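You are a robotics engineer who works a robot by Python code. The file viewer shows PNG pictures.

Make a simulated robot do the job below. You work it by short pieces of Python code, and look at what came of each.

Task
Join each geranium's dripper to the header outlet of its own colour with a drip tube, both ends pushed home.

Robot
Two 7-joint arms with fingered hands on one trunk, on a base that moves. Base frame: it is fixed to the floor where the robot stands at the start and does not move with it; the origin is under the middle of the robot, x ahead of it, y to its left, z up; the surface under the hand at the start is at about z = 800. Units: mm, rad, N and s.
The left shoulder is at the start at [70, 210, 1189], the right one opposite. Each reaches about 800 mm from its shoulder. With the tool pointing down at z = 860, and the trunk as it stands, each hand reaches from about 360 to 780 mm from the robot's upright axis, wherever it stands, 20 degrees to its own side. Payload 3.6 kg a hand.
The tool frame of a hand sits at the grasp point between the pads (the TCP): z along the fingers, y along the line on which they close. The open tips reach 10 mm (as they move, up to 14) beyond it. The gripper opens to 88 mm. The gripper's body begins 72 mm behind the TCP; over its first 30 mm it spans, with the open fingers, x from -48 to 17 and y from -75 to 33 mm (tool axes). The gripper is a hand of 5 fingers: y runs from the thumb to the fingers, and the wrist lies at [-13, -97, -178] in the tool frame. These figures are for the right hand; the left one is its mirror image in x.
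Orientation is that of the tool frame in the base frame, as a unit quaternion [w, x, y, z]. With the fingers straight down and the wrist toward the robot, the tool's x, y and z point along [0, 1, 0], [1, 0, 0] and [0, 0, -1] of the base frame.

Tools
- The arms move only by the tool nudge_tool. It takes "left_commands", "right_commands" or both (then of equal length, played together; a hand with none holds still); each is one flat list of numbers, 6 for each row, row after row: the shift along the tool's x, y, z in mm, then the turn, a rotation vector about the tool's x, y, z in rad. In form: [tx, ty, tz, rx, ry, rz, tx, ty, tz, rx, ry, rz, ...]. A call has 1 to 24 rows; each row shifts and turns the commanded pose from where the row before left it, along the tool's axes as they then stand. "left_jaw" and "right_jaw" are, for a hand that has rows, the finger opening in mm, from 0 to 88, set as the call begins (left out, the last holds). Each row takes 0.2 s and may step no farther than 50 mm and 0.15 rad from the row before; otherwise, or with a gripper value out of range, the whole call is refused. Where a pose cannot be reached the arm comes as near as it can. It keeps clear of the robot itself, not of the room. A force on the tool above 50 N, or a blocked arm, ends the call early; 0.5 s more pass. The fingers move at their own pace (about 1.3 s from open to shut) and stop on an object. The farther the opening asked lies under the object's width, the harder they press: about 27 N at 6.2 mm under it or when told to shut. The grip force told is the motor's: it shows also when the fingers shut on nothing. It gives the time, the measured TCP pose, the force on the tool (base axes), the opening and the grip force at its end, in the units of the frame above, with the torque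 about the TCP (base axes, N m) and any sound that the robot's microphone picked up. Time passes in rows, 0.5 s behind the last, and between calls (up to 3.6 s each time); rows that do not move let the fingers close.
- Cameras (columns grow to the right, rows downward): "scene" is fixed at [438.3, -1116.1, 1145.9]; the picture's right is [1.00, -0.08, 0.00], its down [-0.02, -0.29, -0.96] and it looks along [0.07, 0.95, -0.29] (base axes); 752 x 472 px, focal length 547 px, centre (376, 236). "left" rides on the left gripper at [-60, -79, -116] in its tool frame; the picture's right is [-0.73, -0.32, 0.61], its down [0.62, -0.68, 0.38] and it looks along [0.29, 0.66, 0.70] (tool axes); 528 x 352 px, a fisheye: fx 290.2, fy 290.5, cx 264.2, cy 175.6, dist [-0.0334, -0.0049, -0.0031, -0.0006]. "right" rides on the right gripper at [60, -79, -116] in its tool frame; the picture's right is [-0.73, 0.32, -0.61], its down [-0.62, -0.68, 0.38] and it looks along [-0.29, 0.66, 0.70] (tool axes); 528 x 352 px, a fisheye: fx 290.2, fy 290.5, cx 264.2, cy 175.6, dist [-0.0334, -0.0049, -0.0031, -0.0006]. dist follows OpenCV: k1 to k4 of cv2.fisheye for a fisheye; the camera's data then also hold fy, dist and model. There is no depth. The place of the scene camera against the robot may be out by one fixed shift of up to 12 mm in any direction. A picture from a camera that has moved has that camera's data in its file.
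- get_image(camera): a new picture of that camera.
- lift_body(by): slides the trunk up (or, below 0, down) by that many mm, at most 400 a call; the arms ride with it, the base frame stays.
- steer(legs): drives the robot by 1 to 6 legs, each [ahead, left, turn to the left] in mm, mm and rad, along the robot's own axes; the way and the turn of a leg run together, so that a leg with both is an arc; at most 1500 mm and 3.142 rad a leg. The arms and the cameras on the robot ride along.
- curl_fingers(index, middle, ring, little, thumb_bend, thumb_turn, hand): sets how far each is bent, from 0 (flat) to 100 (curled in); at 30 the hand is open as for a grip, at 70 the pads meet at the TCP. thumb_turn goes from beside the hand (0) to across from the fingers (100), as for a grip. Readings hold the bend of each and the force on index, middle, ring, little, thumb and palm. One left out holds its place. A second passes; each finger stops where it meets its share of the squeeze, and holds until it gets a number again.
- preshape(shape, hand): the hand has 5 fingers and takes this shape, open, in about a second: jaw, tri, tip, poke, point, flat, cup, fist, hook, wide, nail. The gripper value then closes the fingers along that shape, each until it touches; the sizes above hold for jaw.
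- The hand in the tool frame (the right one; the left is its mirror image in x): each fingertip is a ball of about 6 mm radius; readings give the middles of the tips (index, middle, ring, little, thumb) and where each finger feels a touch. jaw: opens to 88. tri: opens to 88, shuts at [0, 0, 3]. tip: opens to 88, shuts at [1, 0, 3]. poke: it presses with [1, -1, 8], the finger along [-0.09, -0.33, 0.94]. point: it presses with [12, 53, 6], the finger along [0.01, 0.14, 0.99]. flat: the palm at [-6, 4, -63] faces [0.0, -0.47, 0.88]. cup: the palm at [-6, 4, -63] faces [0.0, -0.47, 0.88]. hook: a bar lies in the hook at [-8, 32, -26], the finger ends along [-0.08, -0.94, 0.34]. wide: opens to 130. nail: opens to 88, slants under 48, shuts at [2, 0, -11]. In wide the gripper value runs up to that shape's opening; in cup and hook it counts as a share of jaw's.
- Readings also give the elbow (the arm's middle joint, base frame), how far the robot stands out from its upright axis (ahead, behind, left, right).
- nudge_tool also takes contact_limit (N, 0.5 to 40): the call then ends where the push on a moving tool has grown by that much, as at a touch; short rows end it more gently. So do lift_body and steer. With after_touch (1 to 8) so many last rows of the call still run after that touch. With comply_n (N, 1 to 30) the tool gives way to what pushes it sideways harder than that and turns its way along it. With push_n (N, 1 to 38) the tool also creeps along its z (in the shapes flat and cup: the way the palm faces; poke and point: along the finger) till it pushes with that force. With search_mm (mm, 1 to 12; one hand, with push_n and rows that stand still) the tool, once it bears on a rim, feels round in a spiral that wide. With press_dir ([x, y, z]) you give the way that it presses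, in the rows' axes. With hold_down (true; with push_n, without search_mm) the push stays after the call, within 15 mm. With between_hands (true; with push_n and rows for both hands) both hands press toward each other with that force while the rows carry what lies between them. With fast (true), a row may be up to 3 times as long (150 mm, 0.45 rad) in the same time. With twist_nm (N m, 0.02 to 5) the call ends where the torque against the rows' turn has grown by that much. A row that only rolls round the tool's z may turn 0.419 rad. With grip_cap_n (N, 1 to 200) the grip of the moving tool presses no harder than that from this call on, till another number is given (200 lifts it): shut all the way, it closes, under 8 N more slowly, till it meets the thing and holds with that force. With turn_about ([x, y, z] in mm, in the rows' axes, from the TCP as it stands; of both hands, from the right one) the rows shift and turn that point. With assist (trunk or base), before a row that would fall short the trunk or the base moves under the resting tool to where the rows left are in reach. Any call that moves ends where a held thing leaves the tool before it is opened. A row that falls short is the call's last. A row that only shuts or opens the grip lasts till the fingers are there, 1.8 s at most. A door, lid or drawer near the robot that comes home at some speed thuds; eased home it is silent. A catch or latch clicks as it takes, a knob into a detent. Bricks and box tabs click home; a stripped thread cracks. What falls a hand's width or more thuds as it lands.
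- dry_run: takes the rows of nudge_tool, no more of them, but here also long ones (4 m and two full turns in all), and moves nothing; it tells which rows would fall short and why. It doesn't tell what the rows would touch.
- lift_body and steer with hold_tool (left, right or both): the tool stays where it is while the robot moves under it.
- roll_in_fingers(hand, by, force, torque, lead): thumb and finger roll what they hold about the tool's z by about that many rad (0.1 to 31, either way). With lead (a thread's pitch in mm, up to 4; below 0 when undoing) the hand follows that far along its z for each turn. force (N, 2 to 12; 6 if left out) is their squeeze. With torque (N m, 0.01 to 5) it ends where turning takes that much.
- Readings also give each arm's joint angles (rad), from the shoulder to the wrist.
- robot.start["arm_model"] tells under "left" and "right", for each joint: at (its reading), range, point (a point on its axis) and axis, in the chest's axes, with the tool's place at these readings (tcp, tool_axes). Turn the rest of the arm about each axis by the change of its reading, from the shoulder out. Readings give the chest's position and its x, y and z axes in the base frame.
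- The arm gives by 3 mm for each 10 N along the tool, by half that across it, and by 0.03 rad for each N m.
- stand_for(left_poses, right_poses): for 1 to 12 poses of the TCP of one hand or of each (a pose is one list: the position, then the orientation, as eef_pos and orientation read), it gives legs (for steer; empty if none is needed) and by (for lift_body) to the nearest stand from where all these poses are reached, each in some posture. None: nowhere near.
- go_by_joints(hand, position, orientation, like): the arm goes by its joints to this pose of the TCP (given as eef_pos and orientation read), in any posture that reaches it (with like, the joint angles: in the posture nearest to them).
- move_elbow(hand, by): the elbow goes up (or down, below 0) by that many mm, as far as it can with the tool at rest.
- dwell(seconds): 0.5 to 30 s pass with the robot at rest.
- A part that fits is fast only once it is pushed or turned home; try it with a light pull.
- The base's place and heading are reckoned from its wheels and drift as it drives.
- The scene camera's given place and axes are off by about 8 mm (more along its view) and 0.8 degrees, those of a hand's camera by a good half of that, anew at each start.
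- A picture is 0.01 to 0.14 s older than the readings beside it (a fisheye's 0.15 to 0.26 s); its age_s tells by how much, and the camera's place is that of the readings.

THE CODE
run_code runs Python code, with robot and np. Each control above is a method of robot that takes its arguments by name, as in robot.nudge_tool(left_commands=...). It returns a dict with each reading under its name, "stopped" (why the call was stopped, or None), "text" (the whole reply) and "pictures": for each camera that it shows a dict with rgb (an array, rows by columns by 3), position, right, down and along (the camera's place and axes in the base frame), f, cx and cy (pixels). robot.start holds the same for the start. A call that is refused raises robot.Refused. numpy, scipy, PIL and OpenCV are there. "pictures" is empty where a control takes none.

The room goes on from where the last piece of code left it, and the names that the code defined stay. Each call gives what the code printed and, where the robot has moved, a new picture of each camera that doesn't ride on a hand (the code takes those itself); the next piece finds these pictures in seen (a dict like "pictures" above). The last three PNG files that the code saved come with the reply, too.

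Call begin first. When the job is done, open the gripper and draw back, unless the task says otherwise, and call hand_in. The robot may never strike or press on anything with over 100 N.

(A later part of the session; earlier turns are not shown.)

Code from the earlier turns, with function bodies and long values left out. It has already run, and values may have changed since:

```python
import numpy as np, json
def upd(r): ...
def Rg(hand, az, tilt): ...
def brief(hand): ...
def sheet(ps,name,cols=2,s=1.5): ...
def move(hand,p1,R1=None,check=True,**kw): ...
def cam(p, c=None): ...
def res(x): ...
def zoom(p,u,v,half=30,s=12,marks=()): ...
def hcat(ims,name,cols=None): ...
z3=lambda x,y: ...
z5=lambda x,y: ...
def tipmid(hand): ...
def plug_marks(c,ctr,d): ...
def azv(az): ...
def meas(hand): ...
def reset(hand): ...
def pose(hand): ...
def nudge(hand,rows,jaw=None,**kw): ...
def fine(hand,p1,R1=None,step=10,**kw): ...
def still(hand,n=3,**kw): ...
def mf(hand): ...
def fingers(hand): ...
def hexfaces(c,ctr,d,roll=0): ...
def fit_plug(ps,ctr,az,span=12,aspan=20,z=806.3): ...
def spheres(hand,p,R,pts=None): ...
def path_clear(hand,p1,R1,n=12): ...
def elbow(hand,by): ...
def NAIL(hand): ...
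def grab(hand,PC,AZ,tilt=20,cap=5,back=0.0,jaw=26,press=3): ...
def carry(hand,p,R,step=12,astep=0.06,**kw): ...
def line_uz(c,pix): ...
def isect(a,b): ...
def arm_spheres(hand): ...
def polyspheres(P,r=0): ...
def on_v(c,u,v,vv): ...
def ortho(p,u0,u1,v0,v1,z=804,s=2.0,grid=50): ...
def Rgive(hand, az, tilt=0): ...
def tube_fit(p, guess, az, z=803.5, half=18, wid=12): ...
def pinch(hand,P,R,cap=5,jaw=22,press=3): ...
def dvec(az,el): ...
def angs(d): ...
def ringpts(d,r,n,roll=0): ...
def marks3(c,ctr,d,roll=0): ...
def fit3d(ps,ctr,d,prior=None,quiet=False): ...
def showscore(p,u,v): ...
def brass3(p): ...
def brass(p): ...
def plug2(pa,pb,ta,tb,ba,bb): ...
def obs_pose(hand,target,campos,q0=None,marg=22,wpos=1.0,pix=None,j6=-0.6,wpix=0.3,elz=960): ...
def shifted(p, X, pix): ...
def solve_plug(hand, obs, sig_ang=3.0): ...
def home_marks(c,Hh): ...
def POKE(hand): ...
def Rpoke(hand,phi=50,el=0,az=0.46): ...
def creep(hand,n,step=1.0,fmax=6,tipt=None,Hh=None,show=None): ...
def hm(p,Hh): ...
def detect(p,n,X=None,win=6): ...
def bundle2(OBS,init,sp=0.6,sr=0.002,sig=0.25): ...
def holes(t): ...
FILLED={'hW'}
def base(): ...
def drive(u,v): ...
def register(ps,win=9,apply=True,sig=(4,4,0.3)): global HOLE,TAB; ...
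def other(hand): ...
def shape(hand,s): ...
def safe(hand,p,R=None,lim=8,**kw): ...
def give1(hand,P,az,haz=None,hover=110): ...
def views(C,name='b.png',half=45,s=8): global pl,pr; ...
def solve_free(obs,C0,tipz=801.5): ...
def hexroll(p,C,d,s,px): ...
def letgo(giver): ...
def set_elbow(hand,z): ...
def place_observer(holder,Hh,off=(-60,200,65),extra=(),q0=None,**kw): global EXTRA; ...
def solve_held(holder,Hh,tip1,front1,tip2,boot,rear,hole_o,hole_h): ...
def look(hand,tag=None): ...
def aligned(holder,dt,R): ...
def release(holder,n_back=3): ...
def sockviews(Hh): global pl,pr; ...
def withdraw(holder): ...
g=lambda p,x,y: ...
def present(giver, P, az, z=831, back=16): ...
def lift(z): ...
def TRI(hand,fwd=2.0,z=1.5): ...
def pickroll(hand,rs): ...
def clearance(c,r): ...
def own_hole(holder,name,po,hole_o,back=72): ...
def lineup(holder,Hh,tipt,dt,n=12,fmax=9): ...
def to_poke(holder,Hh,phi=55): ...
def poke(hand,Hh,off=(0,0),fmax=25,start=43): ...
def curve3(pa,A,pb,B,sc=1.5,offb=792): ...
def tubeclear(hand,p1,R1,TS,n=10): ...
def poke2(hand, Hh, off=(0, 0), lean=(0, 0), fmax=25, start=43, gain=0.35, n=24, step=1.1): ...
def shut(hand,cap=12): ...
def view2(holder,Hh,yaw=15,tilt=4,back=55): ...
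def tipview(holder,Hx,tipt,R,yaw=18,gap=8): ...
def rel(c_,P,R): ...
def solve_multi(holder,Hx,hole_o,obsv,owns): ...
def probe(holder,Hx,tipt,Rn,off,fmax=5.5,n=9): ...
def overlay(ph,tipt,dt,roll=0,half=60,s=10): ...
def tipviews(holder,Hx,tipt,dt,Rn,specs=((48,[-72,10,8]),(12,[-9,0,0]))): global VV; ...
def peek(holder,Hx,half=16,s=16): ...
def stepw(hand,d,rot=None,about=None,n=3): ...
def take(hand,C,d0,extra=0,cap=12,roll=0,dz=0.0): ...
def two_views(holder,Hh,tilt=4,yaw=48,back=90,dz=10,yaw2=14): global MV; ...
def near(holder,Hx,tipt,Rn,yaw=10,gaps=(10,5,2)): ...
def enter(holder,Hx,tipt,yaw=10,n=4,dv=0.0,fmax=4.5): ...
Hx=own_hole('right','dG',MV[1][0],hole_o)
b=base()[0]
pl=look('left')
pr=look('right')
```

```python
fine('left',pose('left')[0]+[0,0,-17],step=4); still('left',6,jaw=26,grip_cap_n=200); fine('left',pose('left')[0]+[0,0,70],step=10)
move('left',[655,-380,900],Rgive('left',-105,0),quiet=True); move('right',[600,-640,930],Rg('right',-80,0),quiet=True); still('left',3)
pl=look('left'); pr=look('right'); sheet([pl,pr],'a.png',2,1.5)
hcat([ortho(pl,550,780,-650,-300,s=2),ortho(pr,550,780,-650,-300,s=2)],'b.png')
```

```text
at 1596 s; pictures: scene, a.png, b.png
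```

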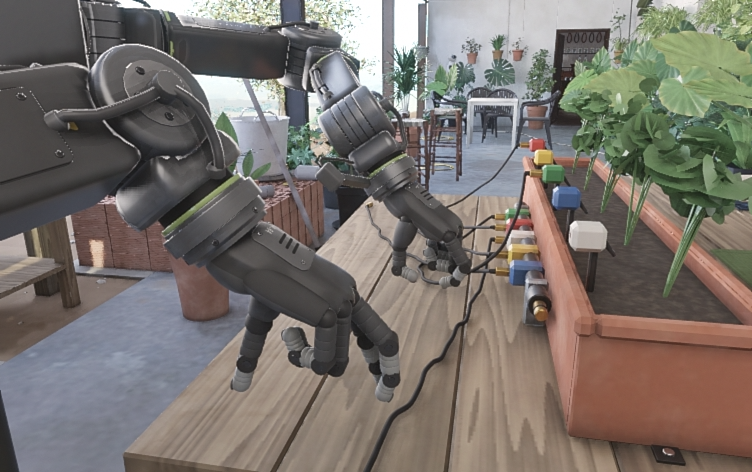

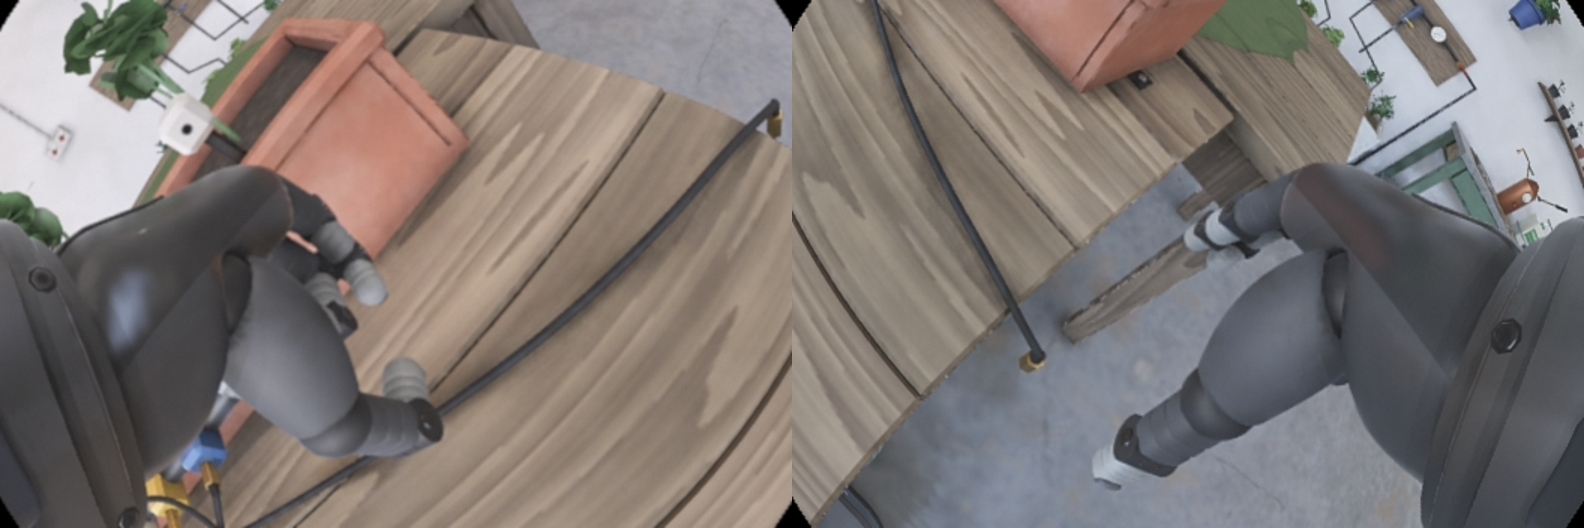

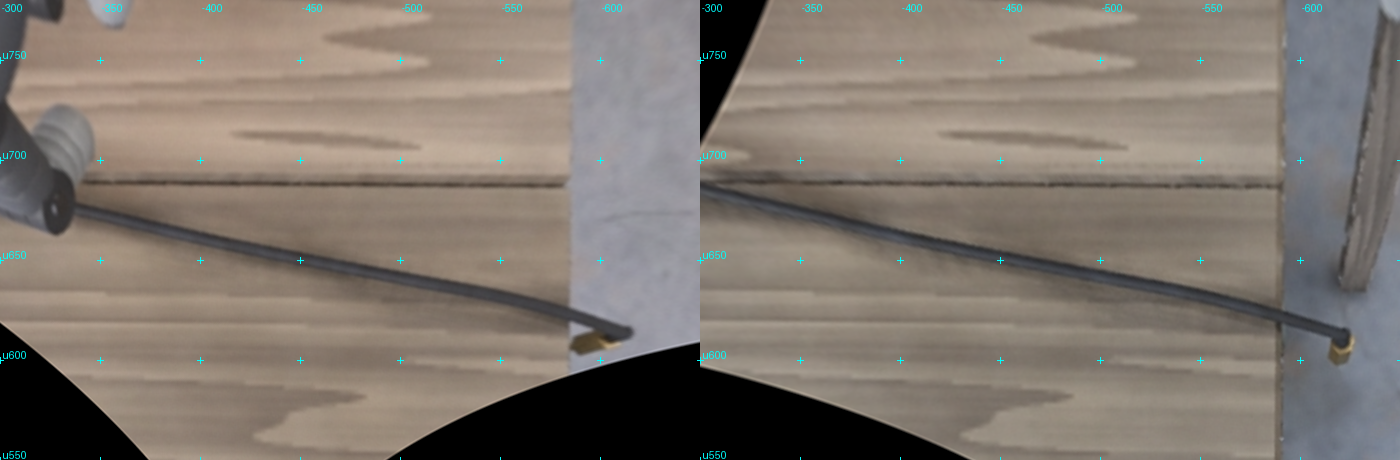

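```python
move('left',[690,-300,900],Rgive('left',-105,0),quiet=True); still('left',3); pA=look('left')
move('left',[590,-300,900],Rgive('left',-105,0),quiet=True); still('left',3); pB=look('left')
import io,contextlib
cA,cB=cam(pA)['position'],cam(pB)['position']; print(cA,cB)
for v_ in range(-300,-590,-20):
    g=[np.interp(-v_,[300,350,450,525,590],[687,673,650,635,620]),v_]
    with contextlib.redirect_stdout(io.StringIO()):
        QA,_=tube_fit(pA,g,-103,half=4,wid=14); QB,_=tube_fit(pB,g,-103,half=4,wid=14)
    kA=(QA[0]-cA[0])/(cA[2]-803.5); kB=(QB[0]-cB[0])/(cB[2]-803.5); h_=(QA[0]-QB[0])/(kA-kB)
    print(v_,QA[0].round(1),QB[0].round(1),'height %.1f'%h_)
sheet([pA,pB],'a.png',2,1.5)
```

```text
[ 597.061 -334.688 1013.67 ] [ 495.522 -336.109 1018.447]
-300 684.6 685.6 height 2.1
-320 681.9 688.8 height 14.0
-340 675.4 676.7 height 2.8
-360 671.3 671.3 height 0.1
-380 665.7 668.2 height 5.1
-400 660.9 665.0 height 8.5
-420 656.4 660.0 height 7.4
-440 652.7 654.4 height 3.4
-460 648.8 650.1 height 2.6
-480 644.6 647.6 height 6.1
-500 640.6 646.0 height 10.9
-520 626.0 643.4 height 31.6
-540 626.7 639.1 height 23.6
-560 626.9 633.3 height 12.8
-580 622.3 625.4 height 6.5
at 1601 s; pictures: scene, a.png
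```

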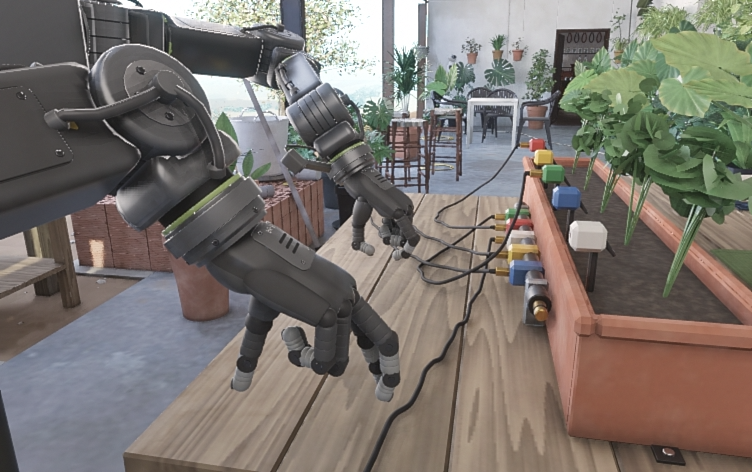

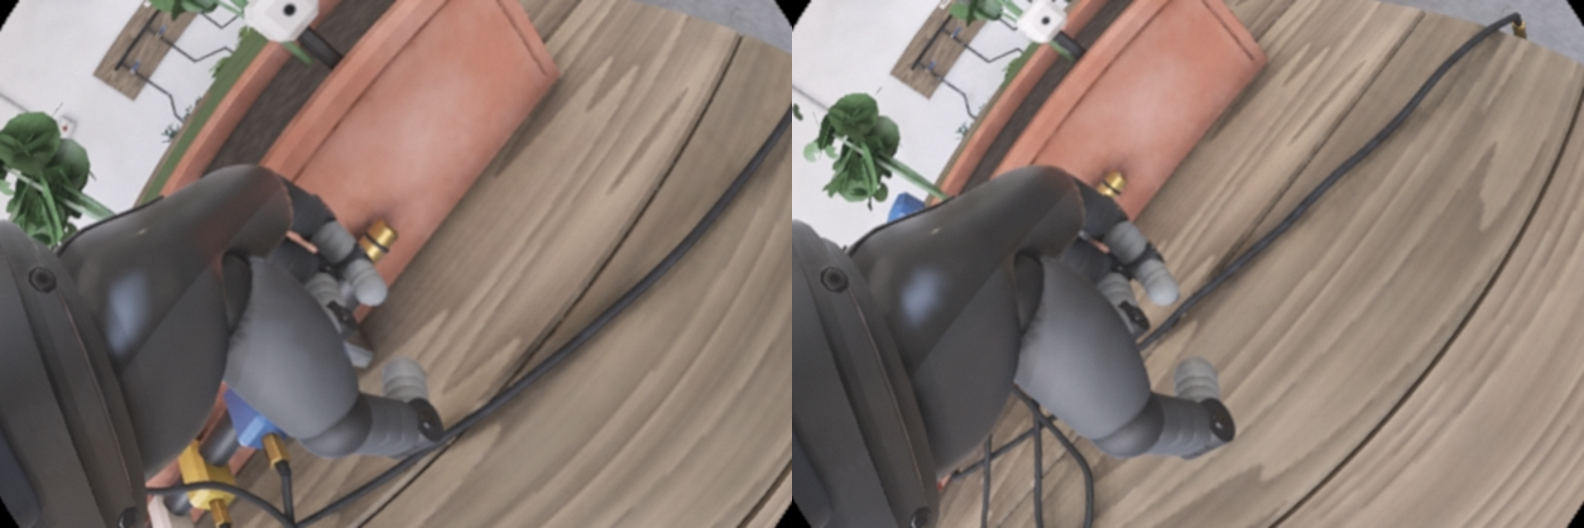

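```python
move('right',[600,-700,940],Rg('right',-80,0),quiet=True)
Q,a=give1('left',[650,-452],-102); still('left',2); fingers('left'); views(np.array([640,-480,820]),half=70,s=5)
```

```text
tube [ 648.5 -461.9  803.5] az -99.5 rms 0.04
touch [-0.2 -0.4 -1.1] True
shut [-0.  -0.2 -1.3] None [ 0.23 -0.06  2.88]
  tips [-3.6, 5.2, -10.2] [-1.9, -10.0, -10.8] ff [2.5, 0.0, 0.1, 0.0, 0.2, 0.1] open 0.8 grip 4.9
   [[-6.0, 3.1, -3.3], None, None, None, None]
left t 1616.5 p [ 651.5 -449.8  819.3] F [ 0.3 -0.   1.4] open 0.5 grip 5.1 q [ 1.29  0.57 -1.82  1.79  0.56 -1.03  1.39] stop None
  tips [-3.6, 5.2, -10.2] [-1.9, -10.0, -10.8] ff [0.0, 0.1, 0.0, 0.1, 0.1, 0.0] open 0.5 grip 4.6
at 1617 s; pictures: scene, a.png, b.png
```

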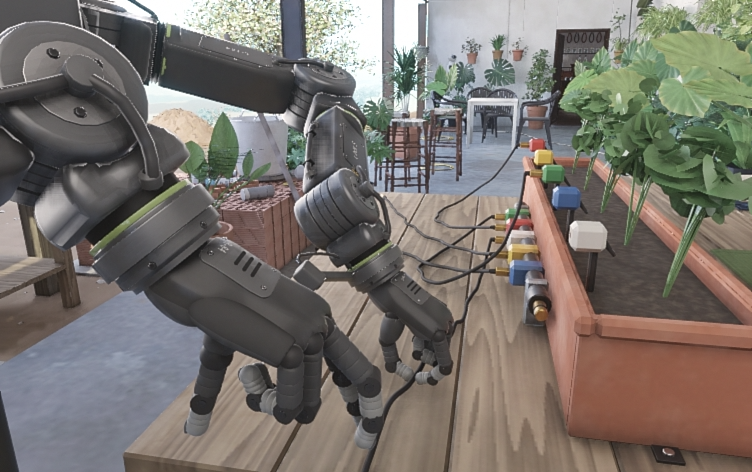

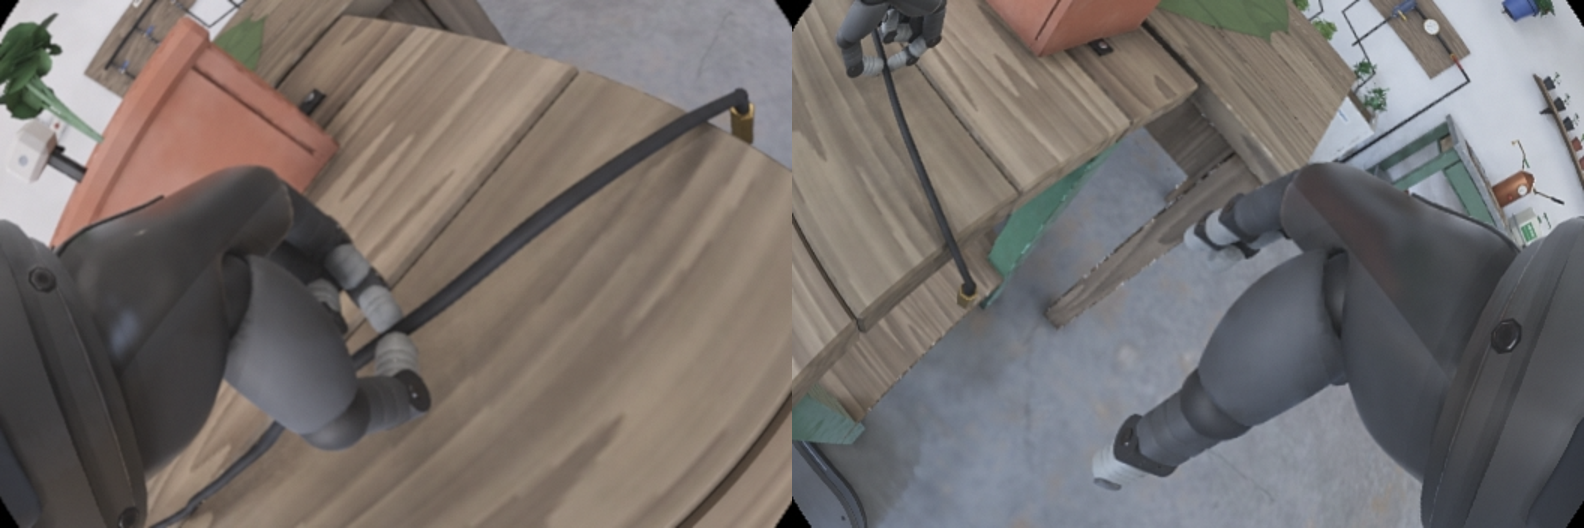

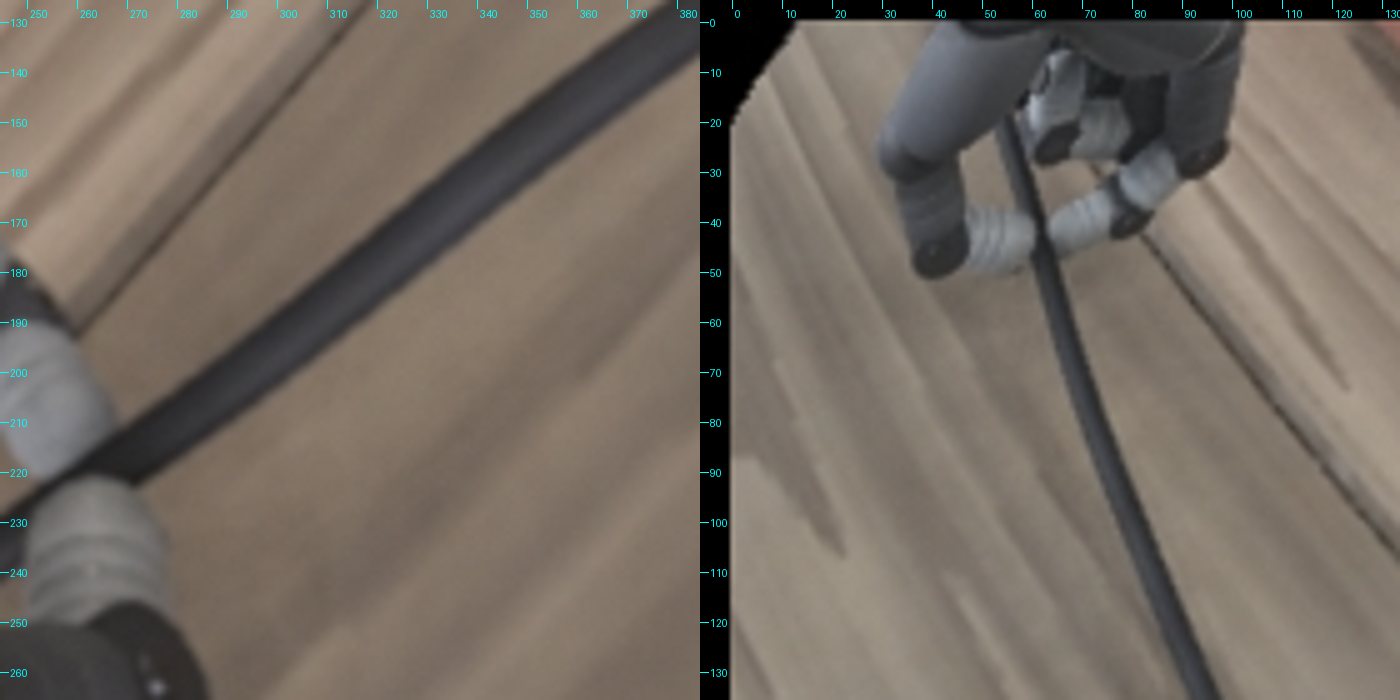

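```python
R=Rgive('left',-97,8)
carry('left',[645,-450,858],R,step=6,quiet=True)
carry('left',[615,-390,858],R,step=6,quiet=True)
carry('left',[600,-335,855],Rgive('left',-92,8),step=6,quiet=True); upd(robot.dwell(seconds=2)); brief('left')
views(np.array([595,-515,812]),half=70,s=5)
```

```text
tips [-3.6, 5.2, -10.2] [-1.9, -10.0, -10.8] ff [0.1, 0.0, 0.0, 0.0, 0.0, 0.0] open 0.5 grip 4.5
  tips [-3.6, 5.2, -10.2] [-1.9, -10.0, -10.8] ff [0.1, 0.1, 0.1, 0.0, 0.0, 0.1] open 0.3 grip 4.4
  tips [-3.6, 5.2, -10.2] [-1.9, -10.0, -10.8] ff [0.1, 0.0, 0.0, 0.1, 0.0, 0.0] open 0.4 grip 4.6
left t 1627.2 p [ 600.5 -334.7  854.8] F [-0.4 -0.9 -0.8] open 0.4 grip 5.0 q [ 1.28  1.04 -1.78  2.13  0.54 -0.96  1.48] stop None
at 1627 s; pictures: scene, a.png, b.png
```

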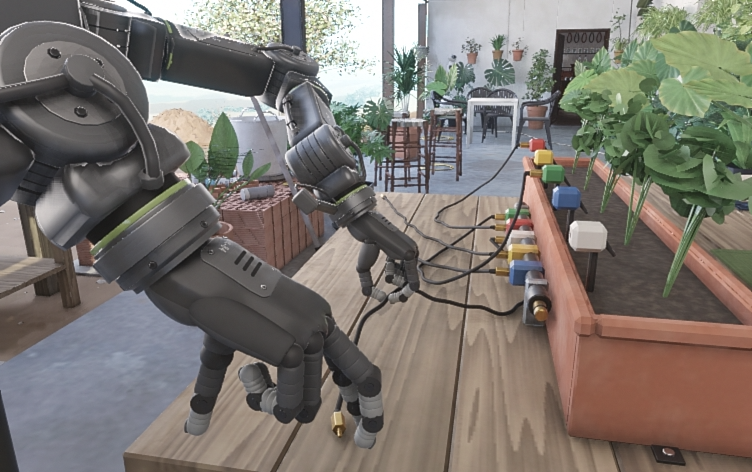

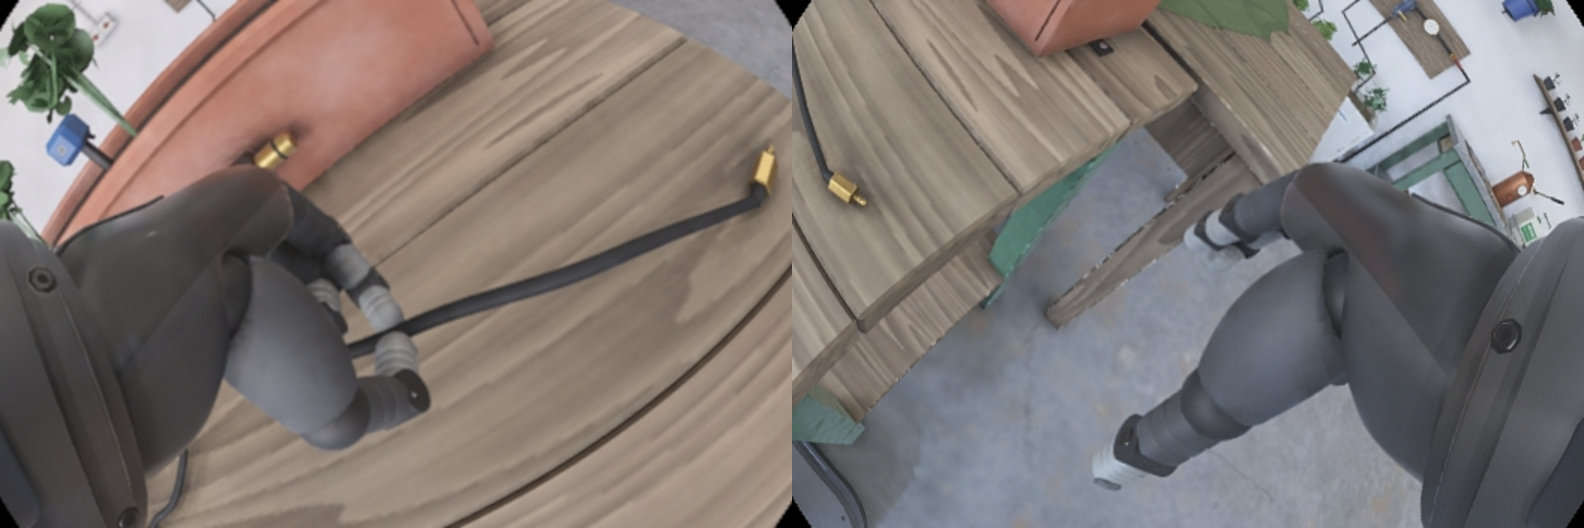

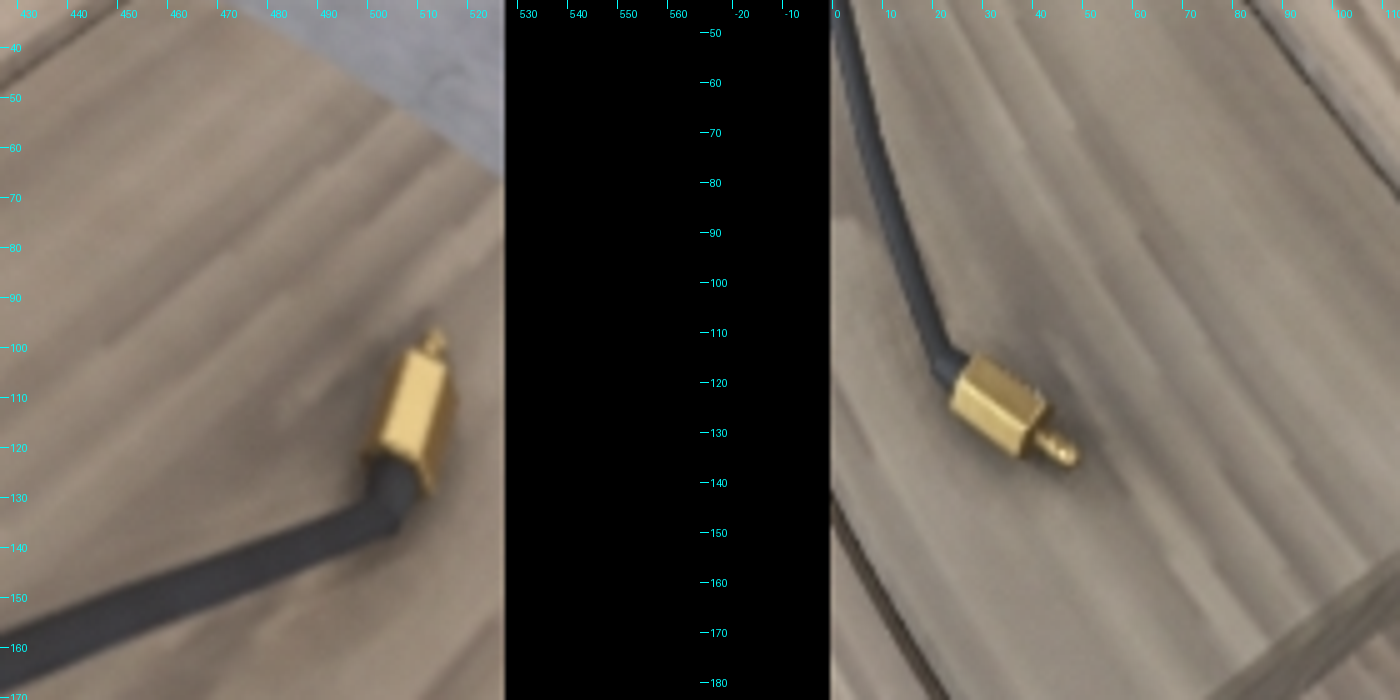

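```python
carry('left',[600,-338,885],Rgive('left',-92,12),step=5,quiet=True); fine('left',pose('left')[0]+[3,16,0],step=3)
C=np.array([574,-488,815.]); R=Rg('right',-88,-35); safe('right',C-R@TRI('right')-60*R[:,2],R,jaw=28); upd(robot.dwell(seconds=3)); views(C); brief('left')
```

```text
tips [-3.6, 5.2, -10.2] [-1.9, -10.0, -10.8] ff [0.1, 0.0, 0.0, 0.0, 0.0, 0.0] open 0.4 grip 4.9
right t 1633.8 p [ 574.8 -521.6  865.1] F [ 0.5 -0.5 -0.2] open 26.2 grip 0.1 q [ 0.73  0.74 -1.25  2.12  0.39 -0.93  1.6 ] stop None
   err 1.5 mm 0.2 deg
left t 1636.8 p [ 602.4 -322.6  884.6] F [-0.1 -0.3  0.5] open 0.4 grip 4.8 q [ 1.32  1.13 -1.73  2.17  0.65 -0.91  1.41] stop None
at 1637 s; pictures: scene, a.png, b.png
```

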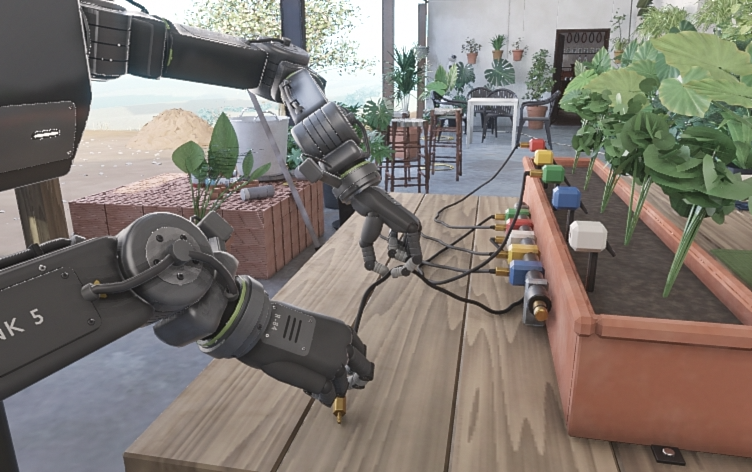

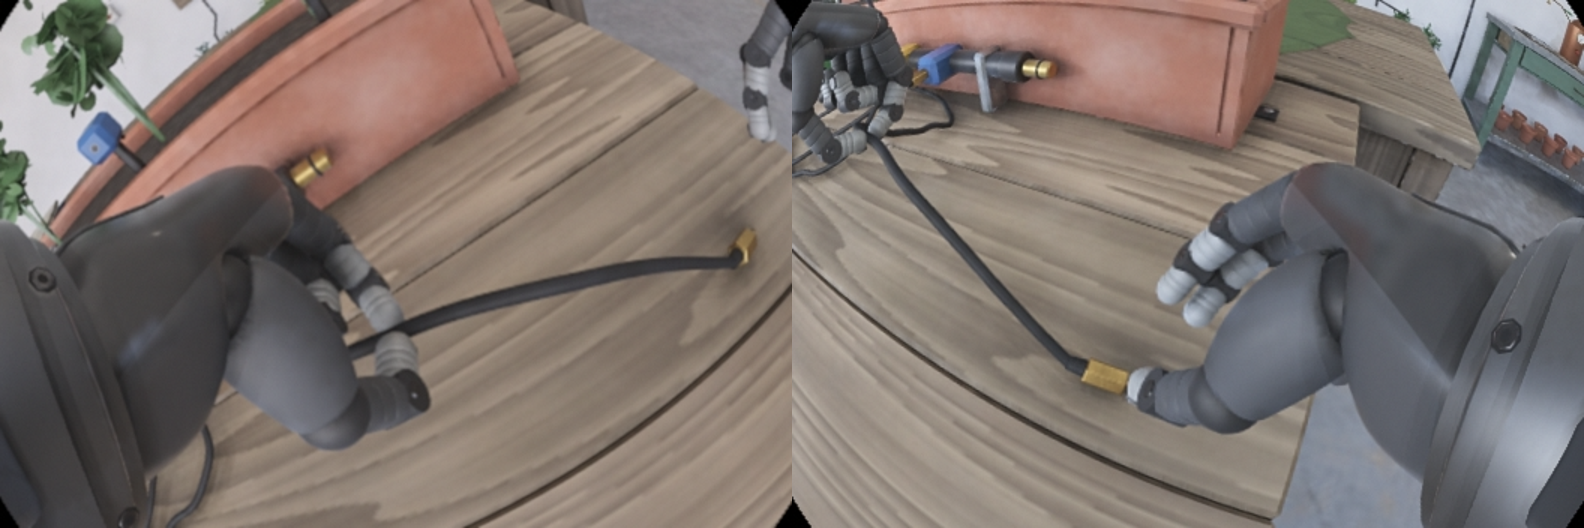

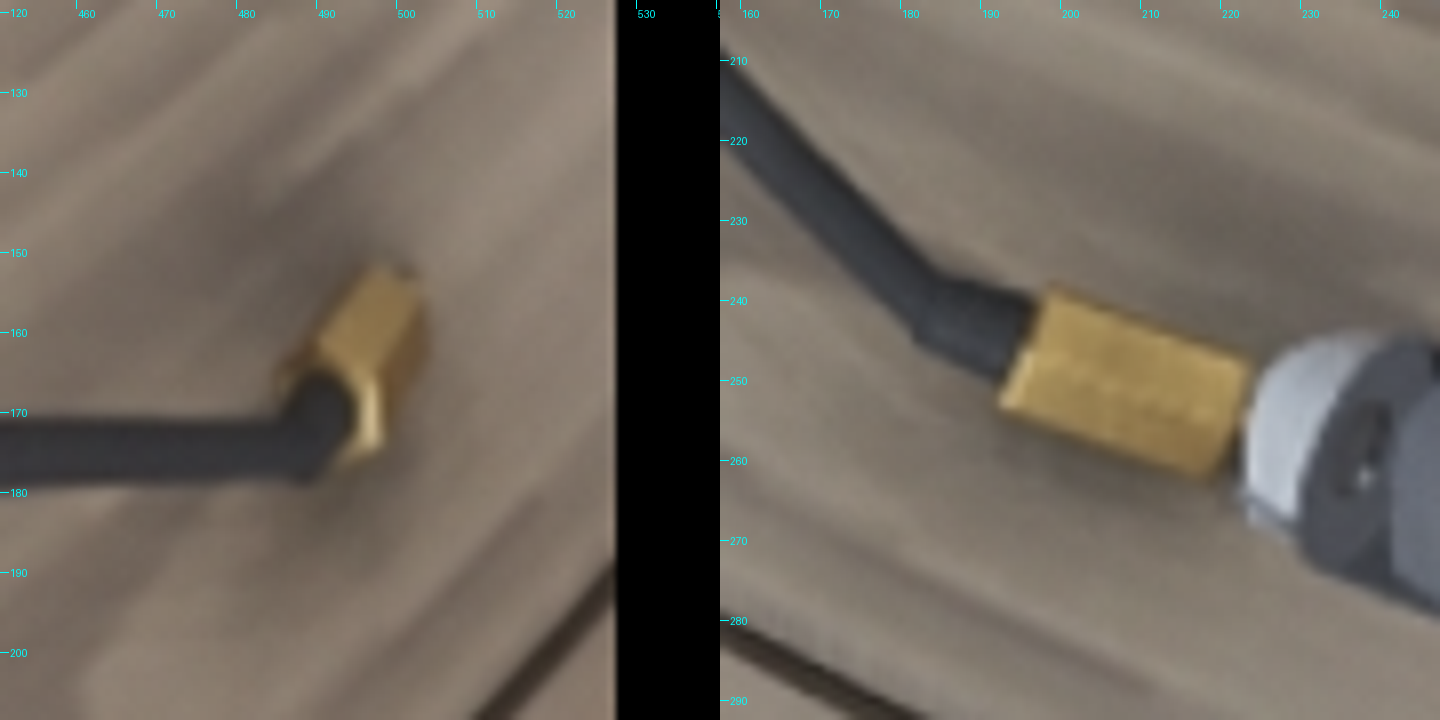

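```python
C,d0=solve_free([(pl,21,(501.1,152.9)),(pl,-18.5,(487.6,174.8)),(pl,-10,(491.5,169.3)),(pr,10,(221.3,255.4)),(pr,-18.5,(183.8,241)),(pr,-10,(195.8,245.8))],C)
rs=[hexroll(pl,C,d0,-10,(496.5,166.6)),hexroll(pl,C,d0,-10,(490.3,161.9)),hexroll(pr,C,d0,-10,(195.6,247.3))]; print(rs); rho=pickroll('right',rs); print(rho)
```

```text
C [ 576.3 -490.4  809.7] az/el [-76.  -21.9] res [ 0.3  0.4  0.2 -0.2 -0.3  0.2  0.3 -0.4  0.4  0.4 -0.4 -0.2  0.2]
[(np.float64(2.0), np.float64(0.8)), (np.float64(0.0), np.float64(0.6)), (np.float64(6.0), np.float64(0.6))]
corner at 3, roll 33
25.0
at 1637 s; pictures: none, as the robot has not moved
```

```python
fine('left',pose('left')[0]+[0,0,12],step=3); fine('left',pose('left')[0]+[0,6,0],step=2); upd(robot.dwell(seconds=3)); views(C+[0,8,4])
```

```text
at 1642 s; pictures: scene, a.png, b.png
```

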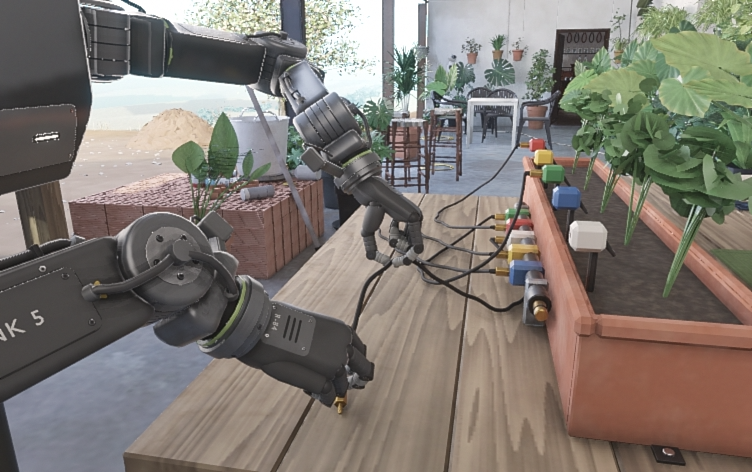

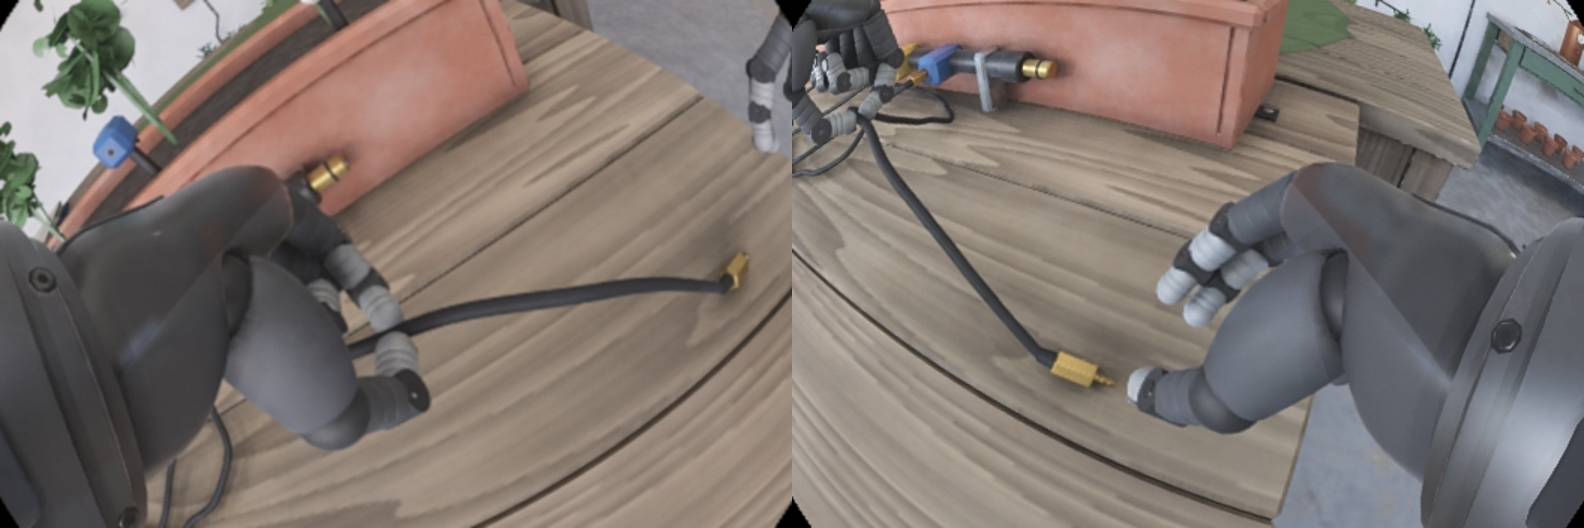

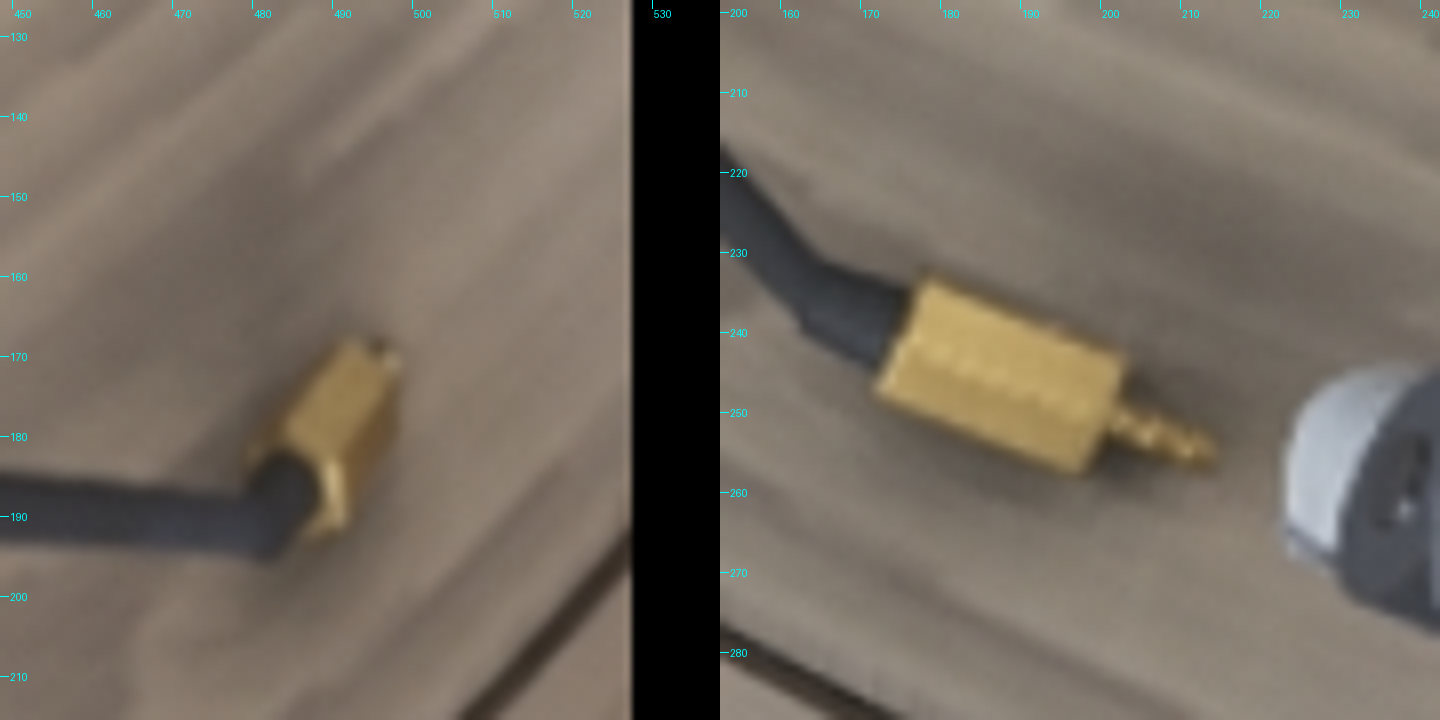

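```python
fine('left',pose('left')[0]+[0,-4,16],step=3); upd(robot.dwell(seconds=3)); views(C+[0,16,4])
```

```text
at 1646 s; pictures: scene, a.png, b.png
```

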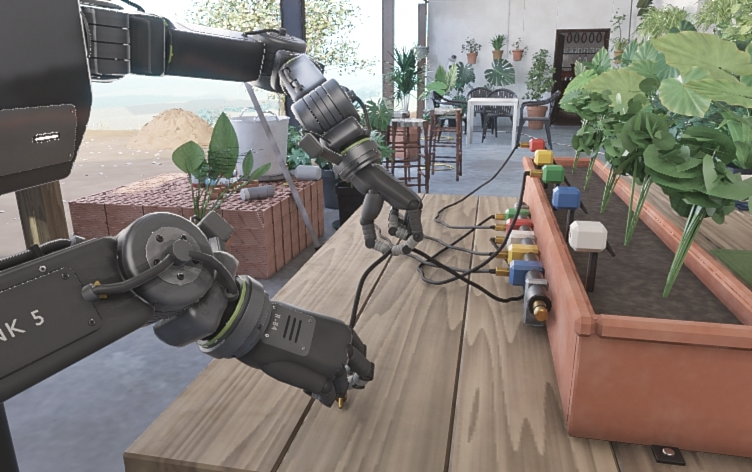

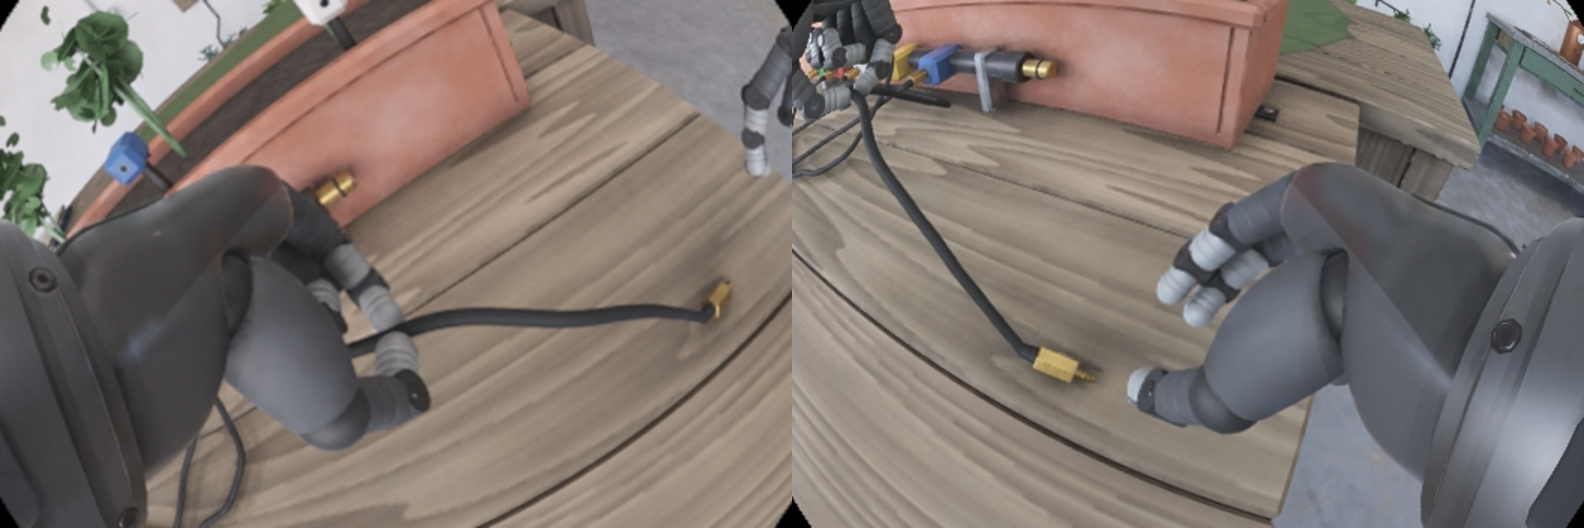

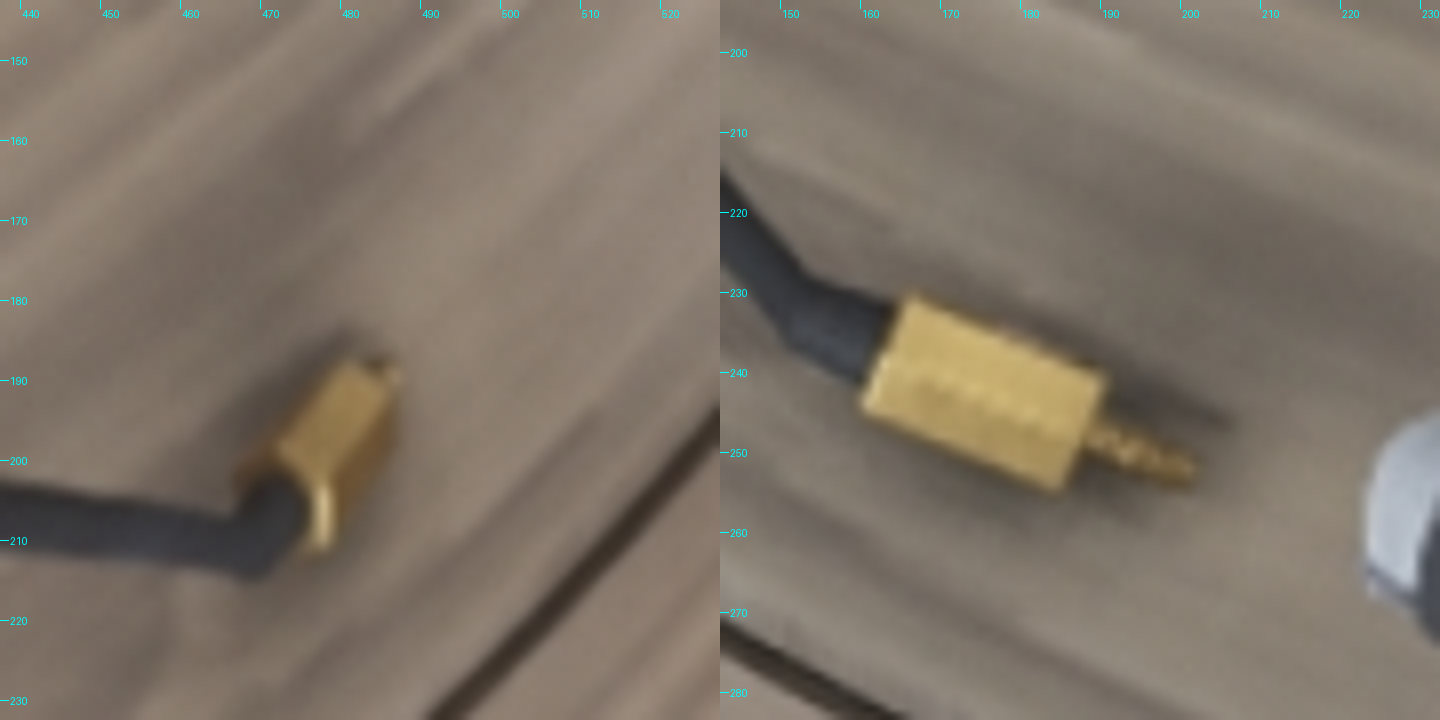

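```python
fine('left',pose('left')[0]+[0,-10,22],step=3); upd(robot.dwell(seconds=3)); views(C+[0,22,4]); brief('left')
```

```text
left t 1651.7 p [ 602.1 -330.2  934.4] F [ 0.8  0.  -0.7] open 0.3 grip 5.3 q [ 1.48  1.14 -1.72  2.24  0.82 -1.    1.37] stop None
at 1652 s; pictures: scene, a.png, b.png
```

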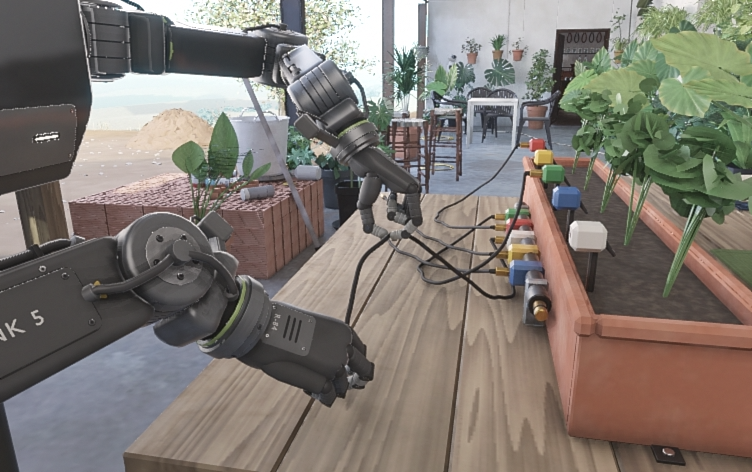

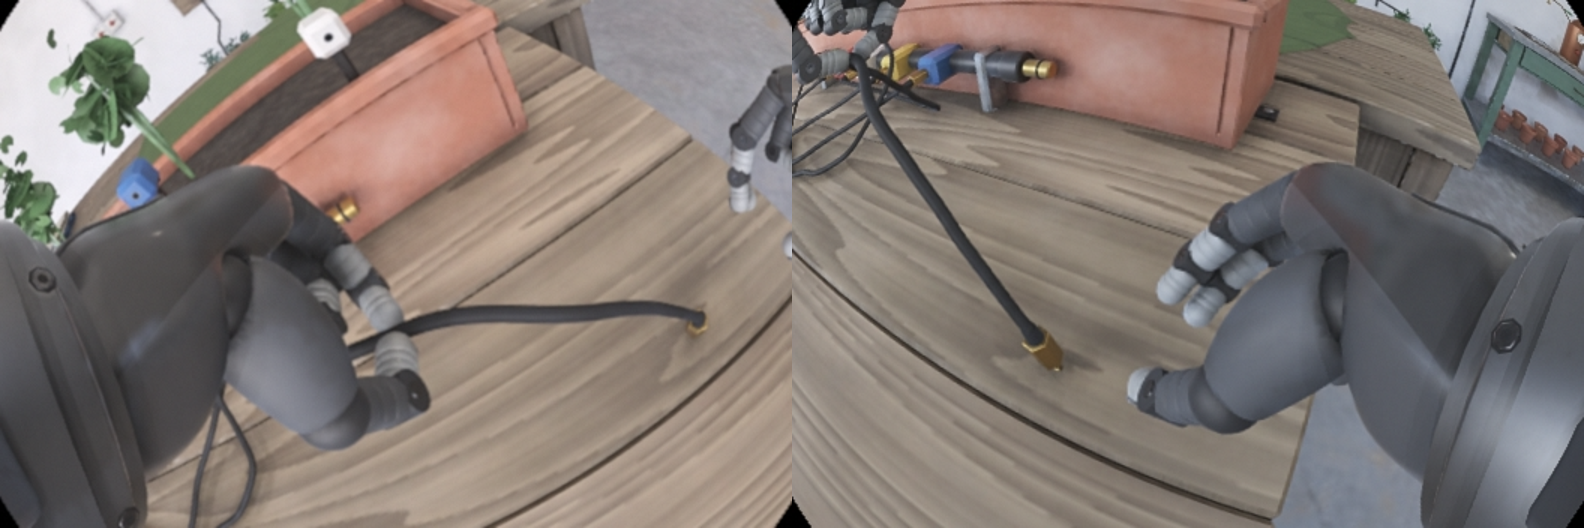

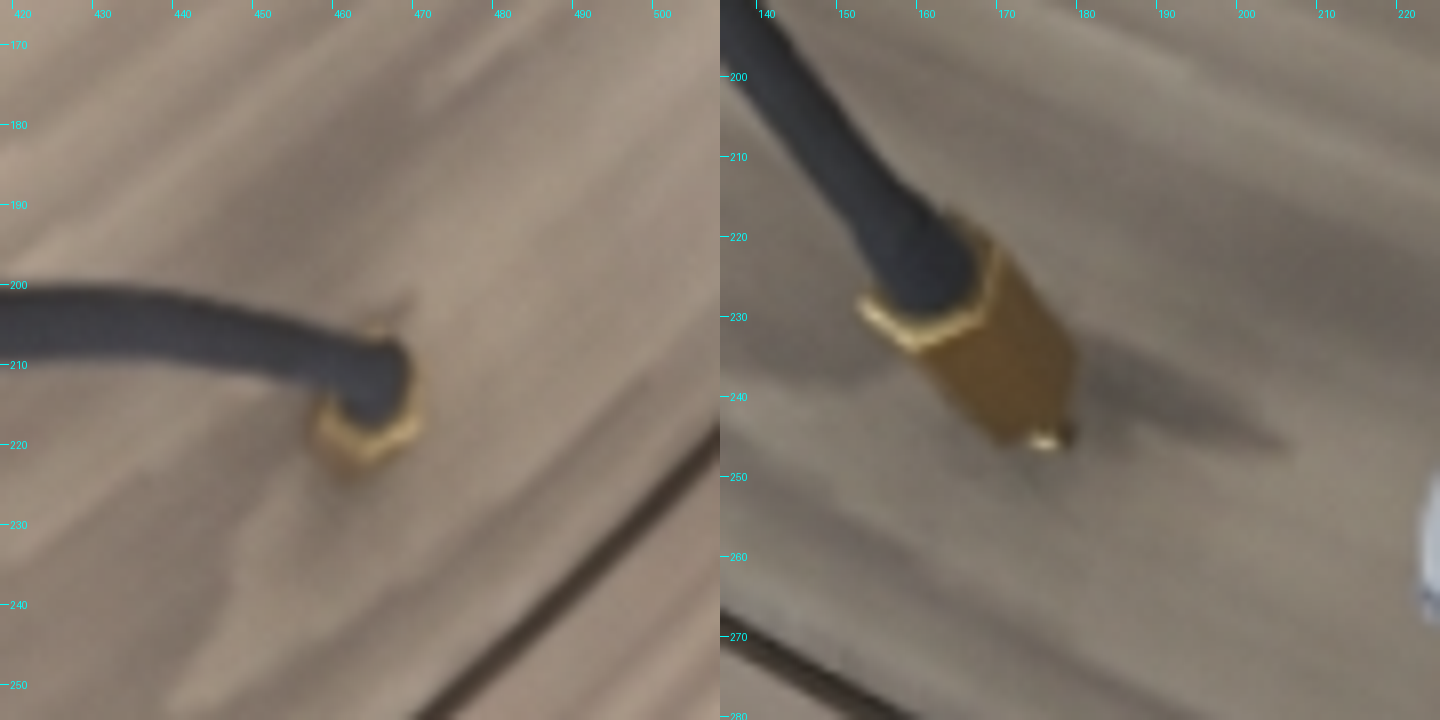

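```python
fine('left',pose('left')[0]+[0,6,-6],step=2); upd(robot.dwell(seconds=3)); C=np.array([577,-464,815.]); views(C)
```

```text
at 1656 s; pictures: scene, a.png, b.png
```

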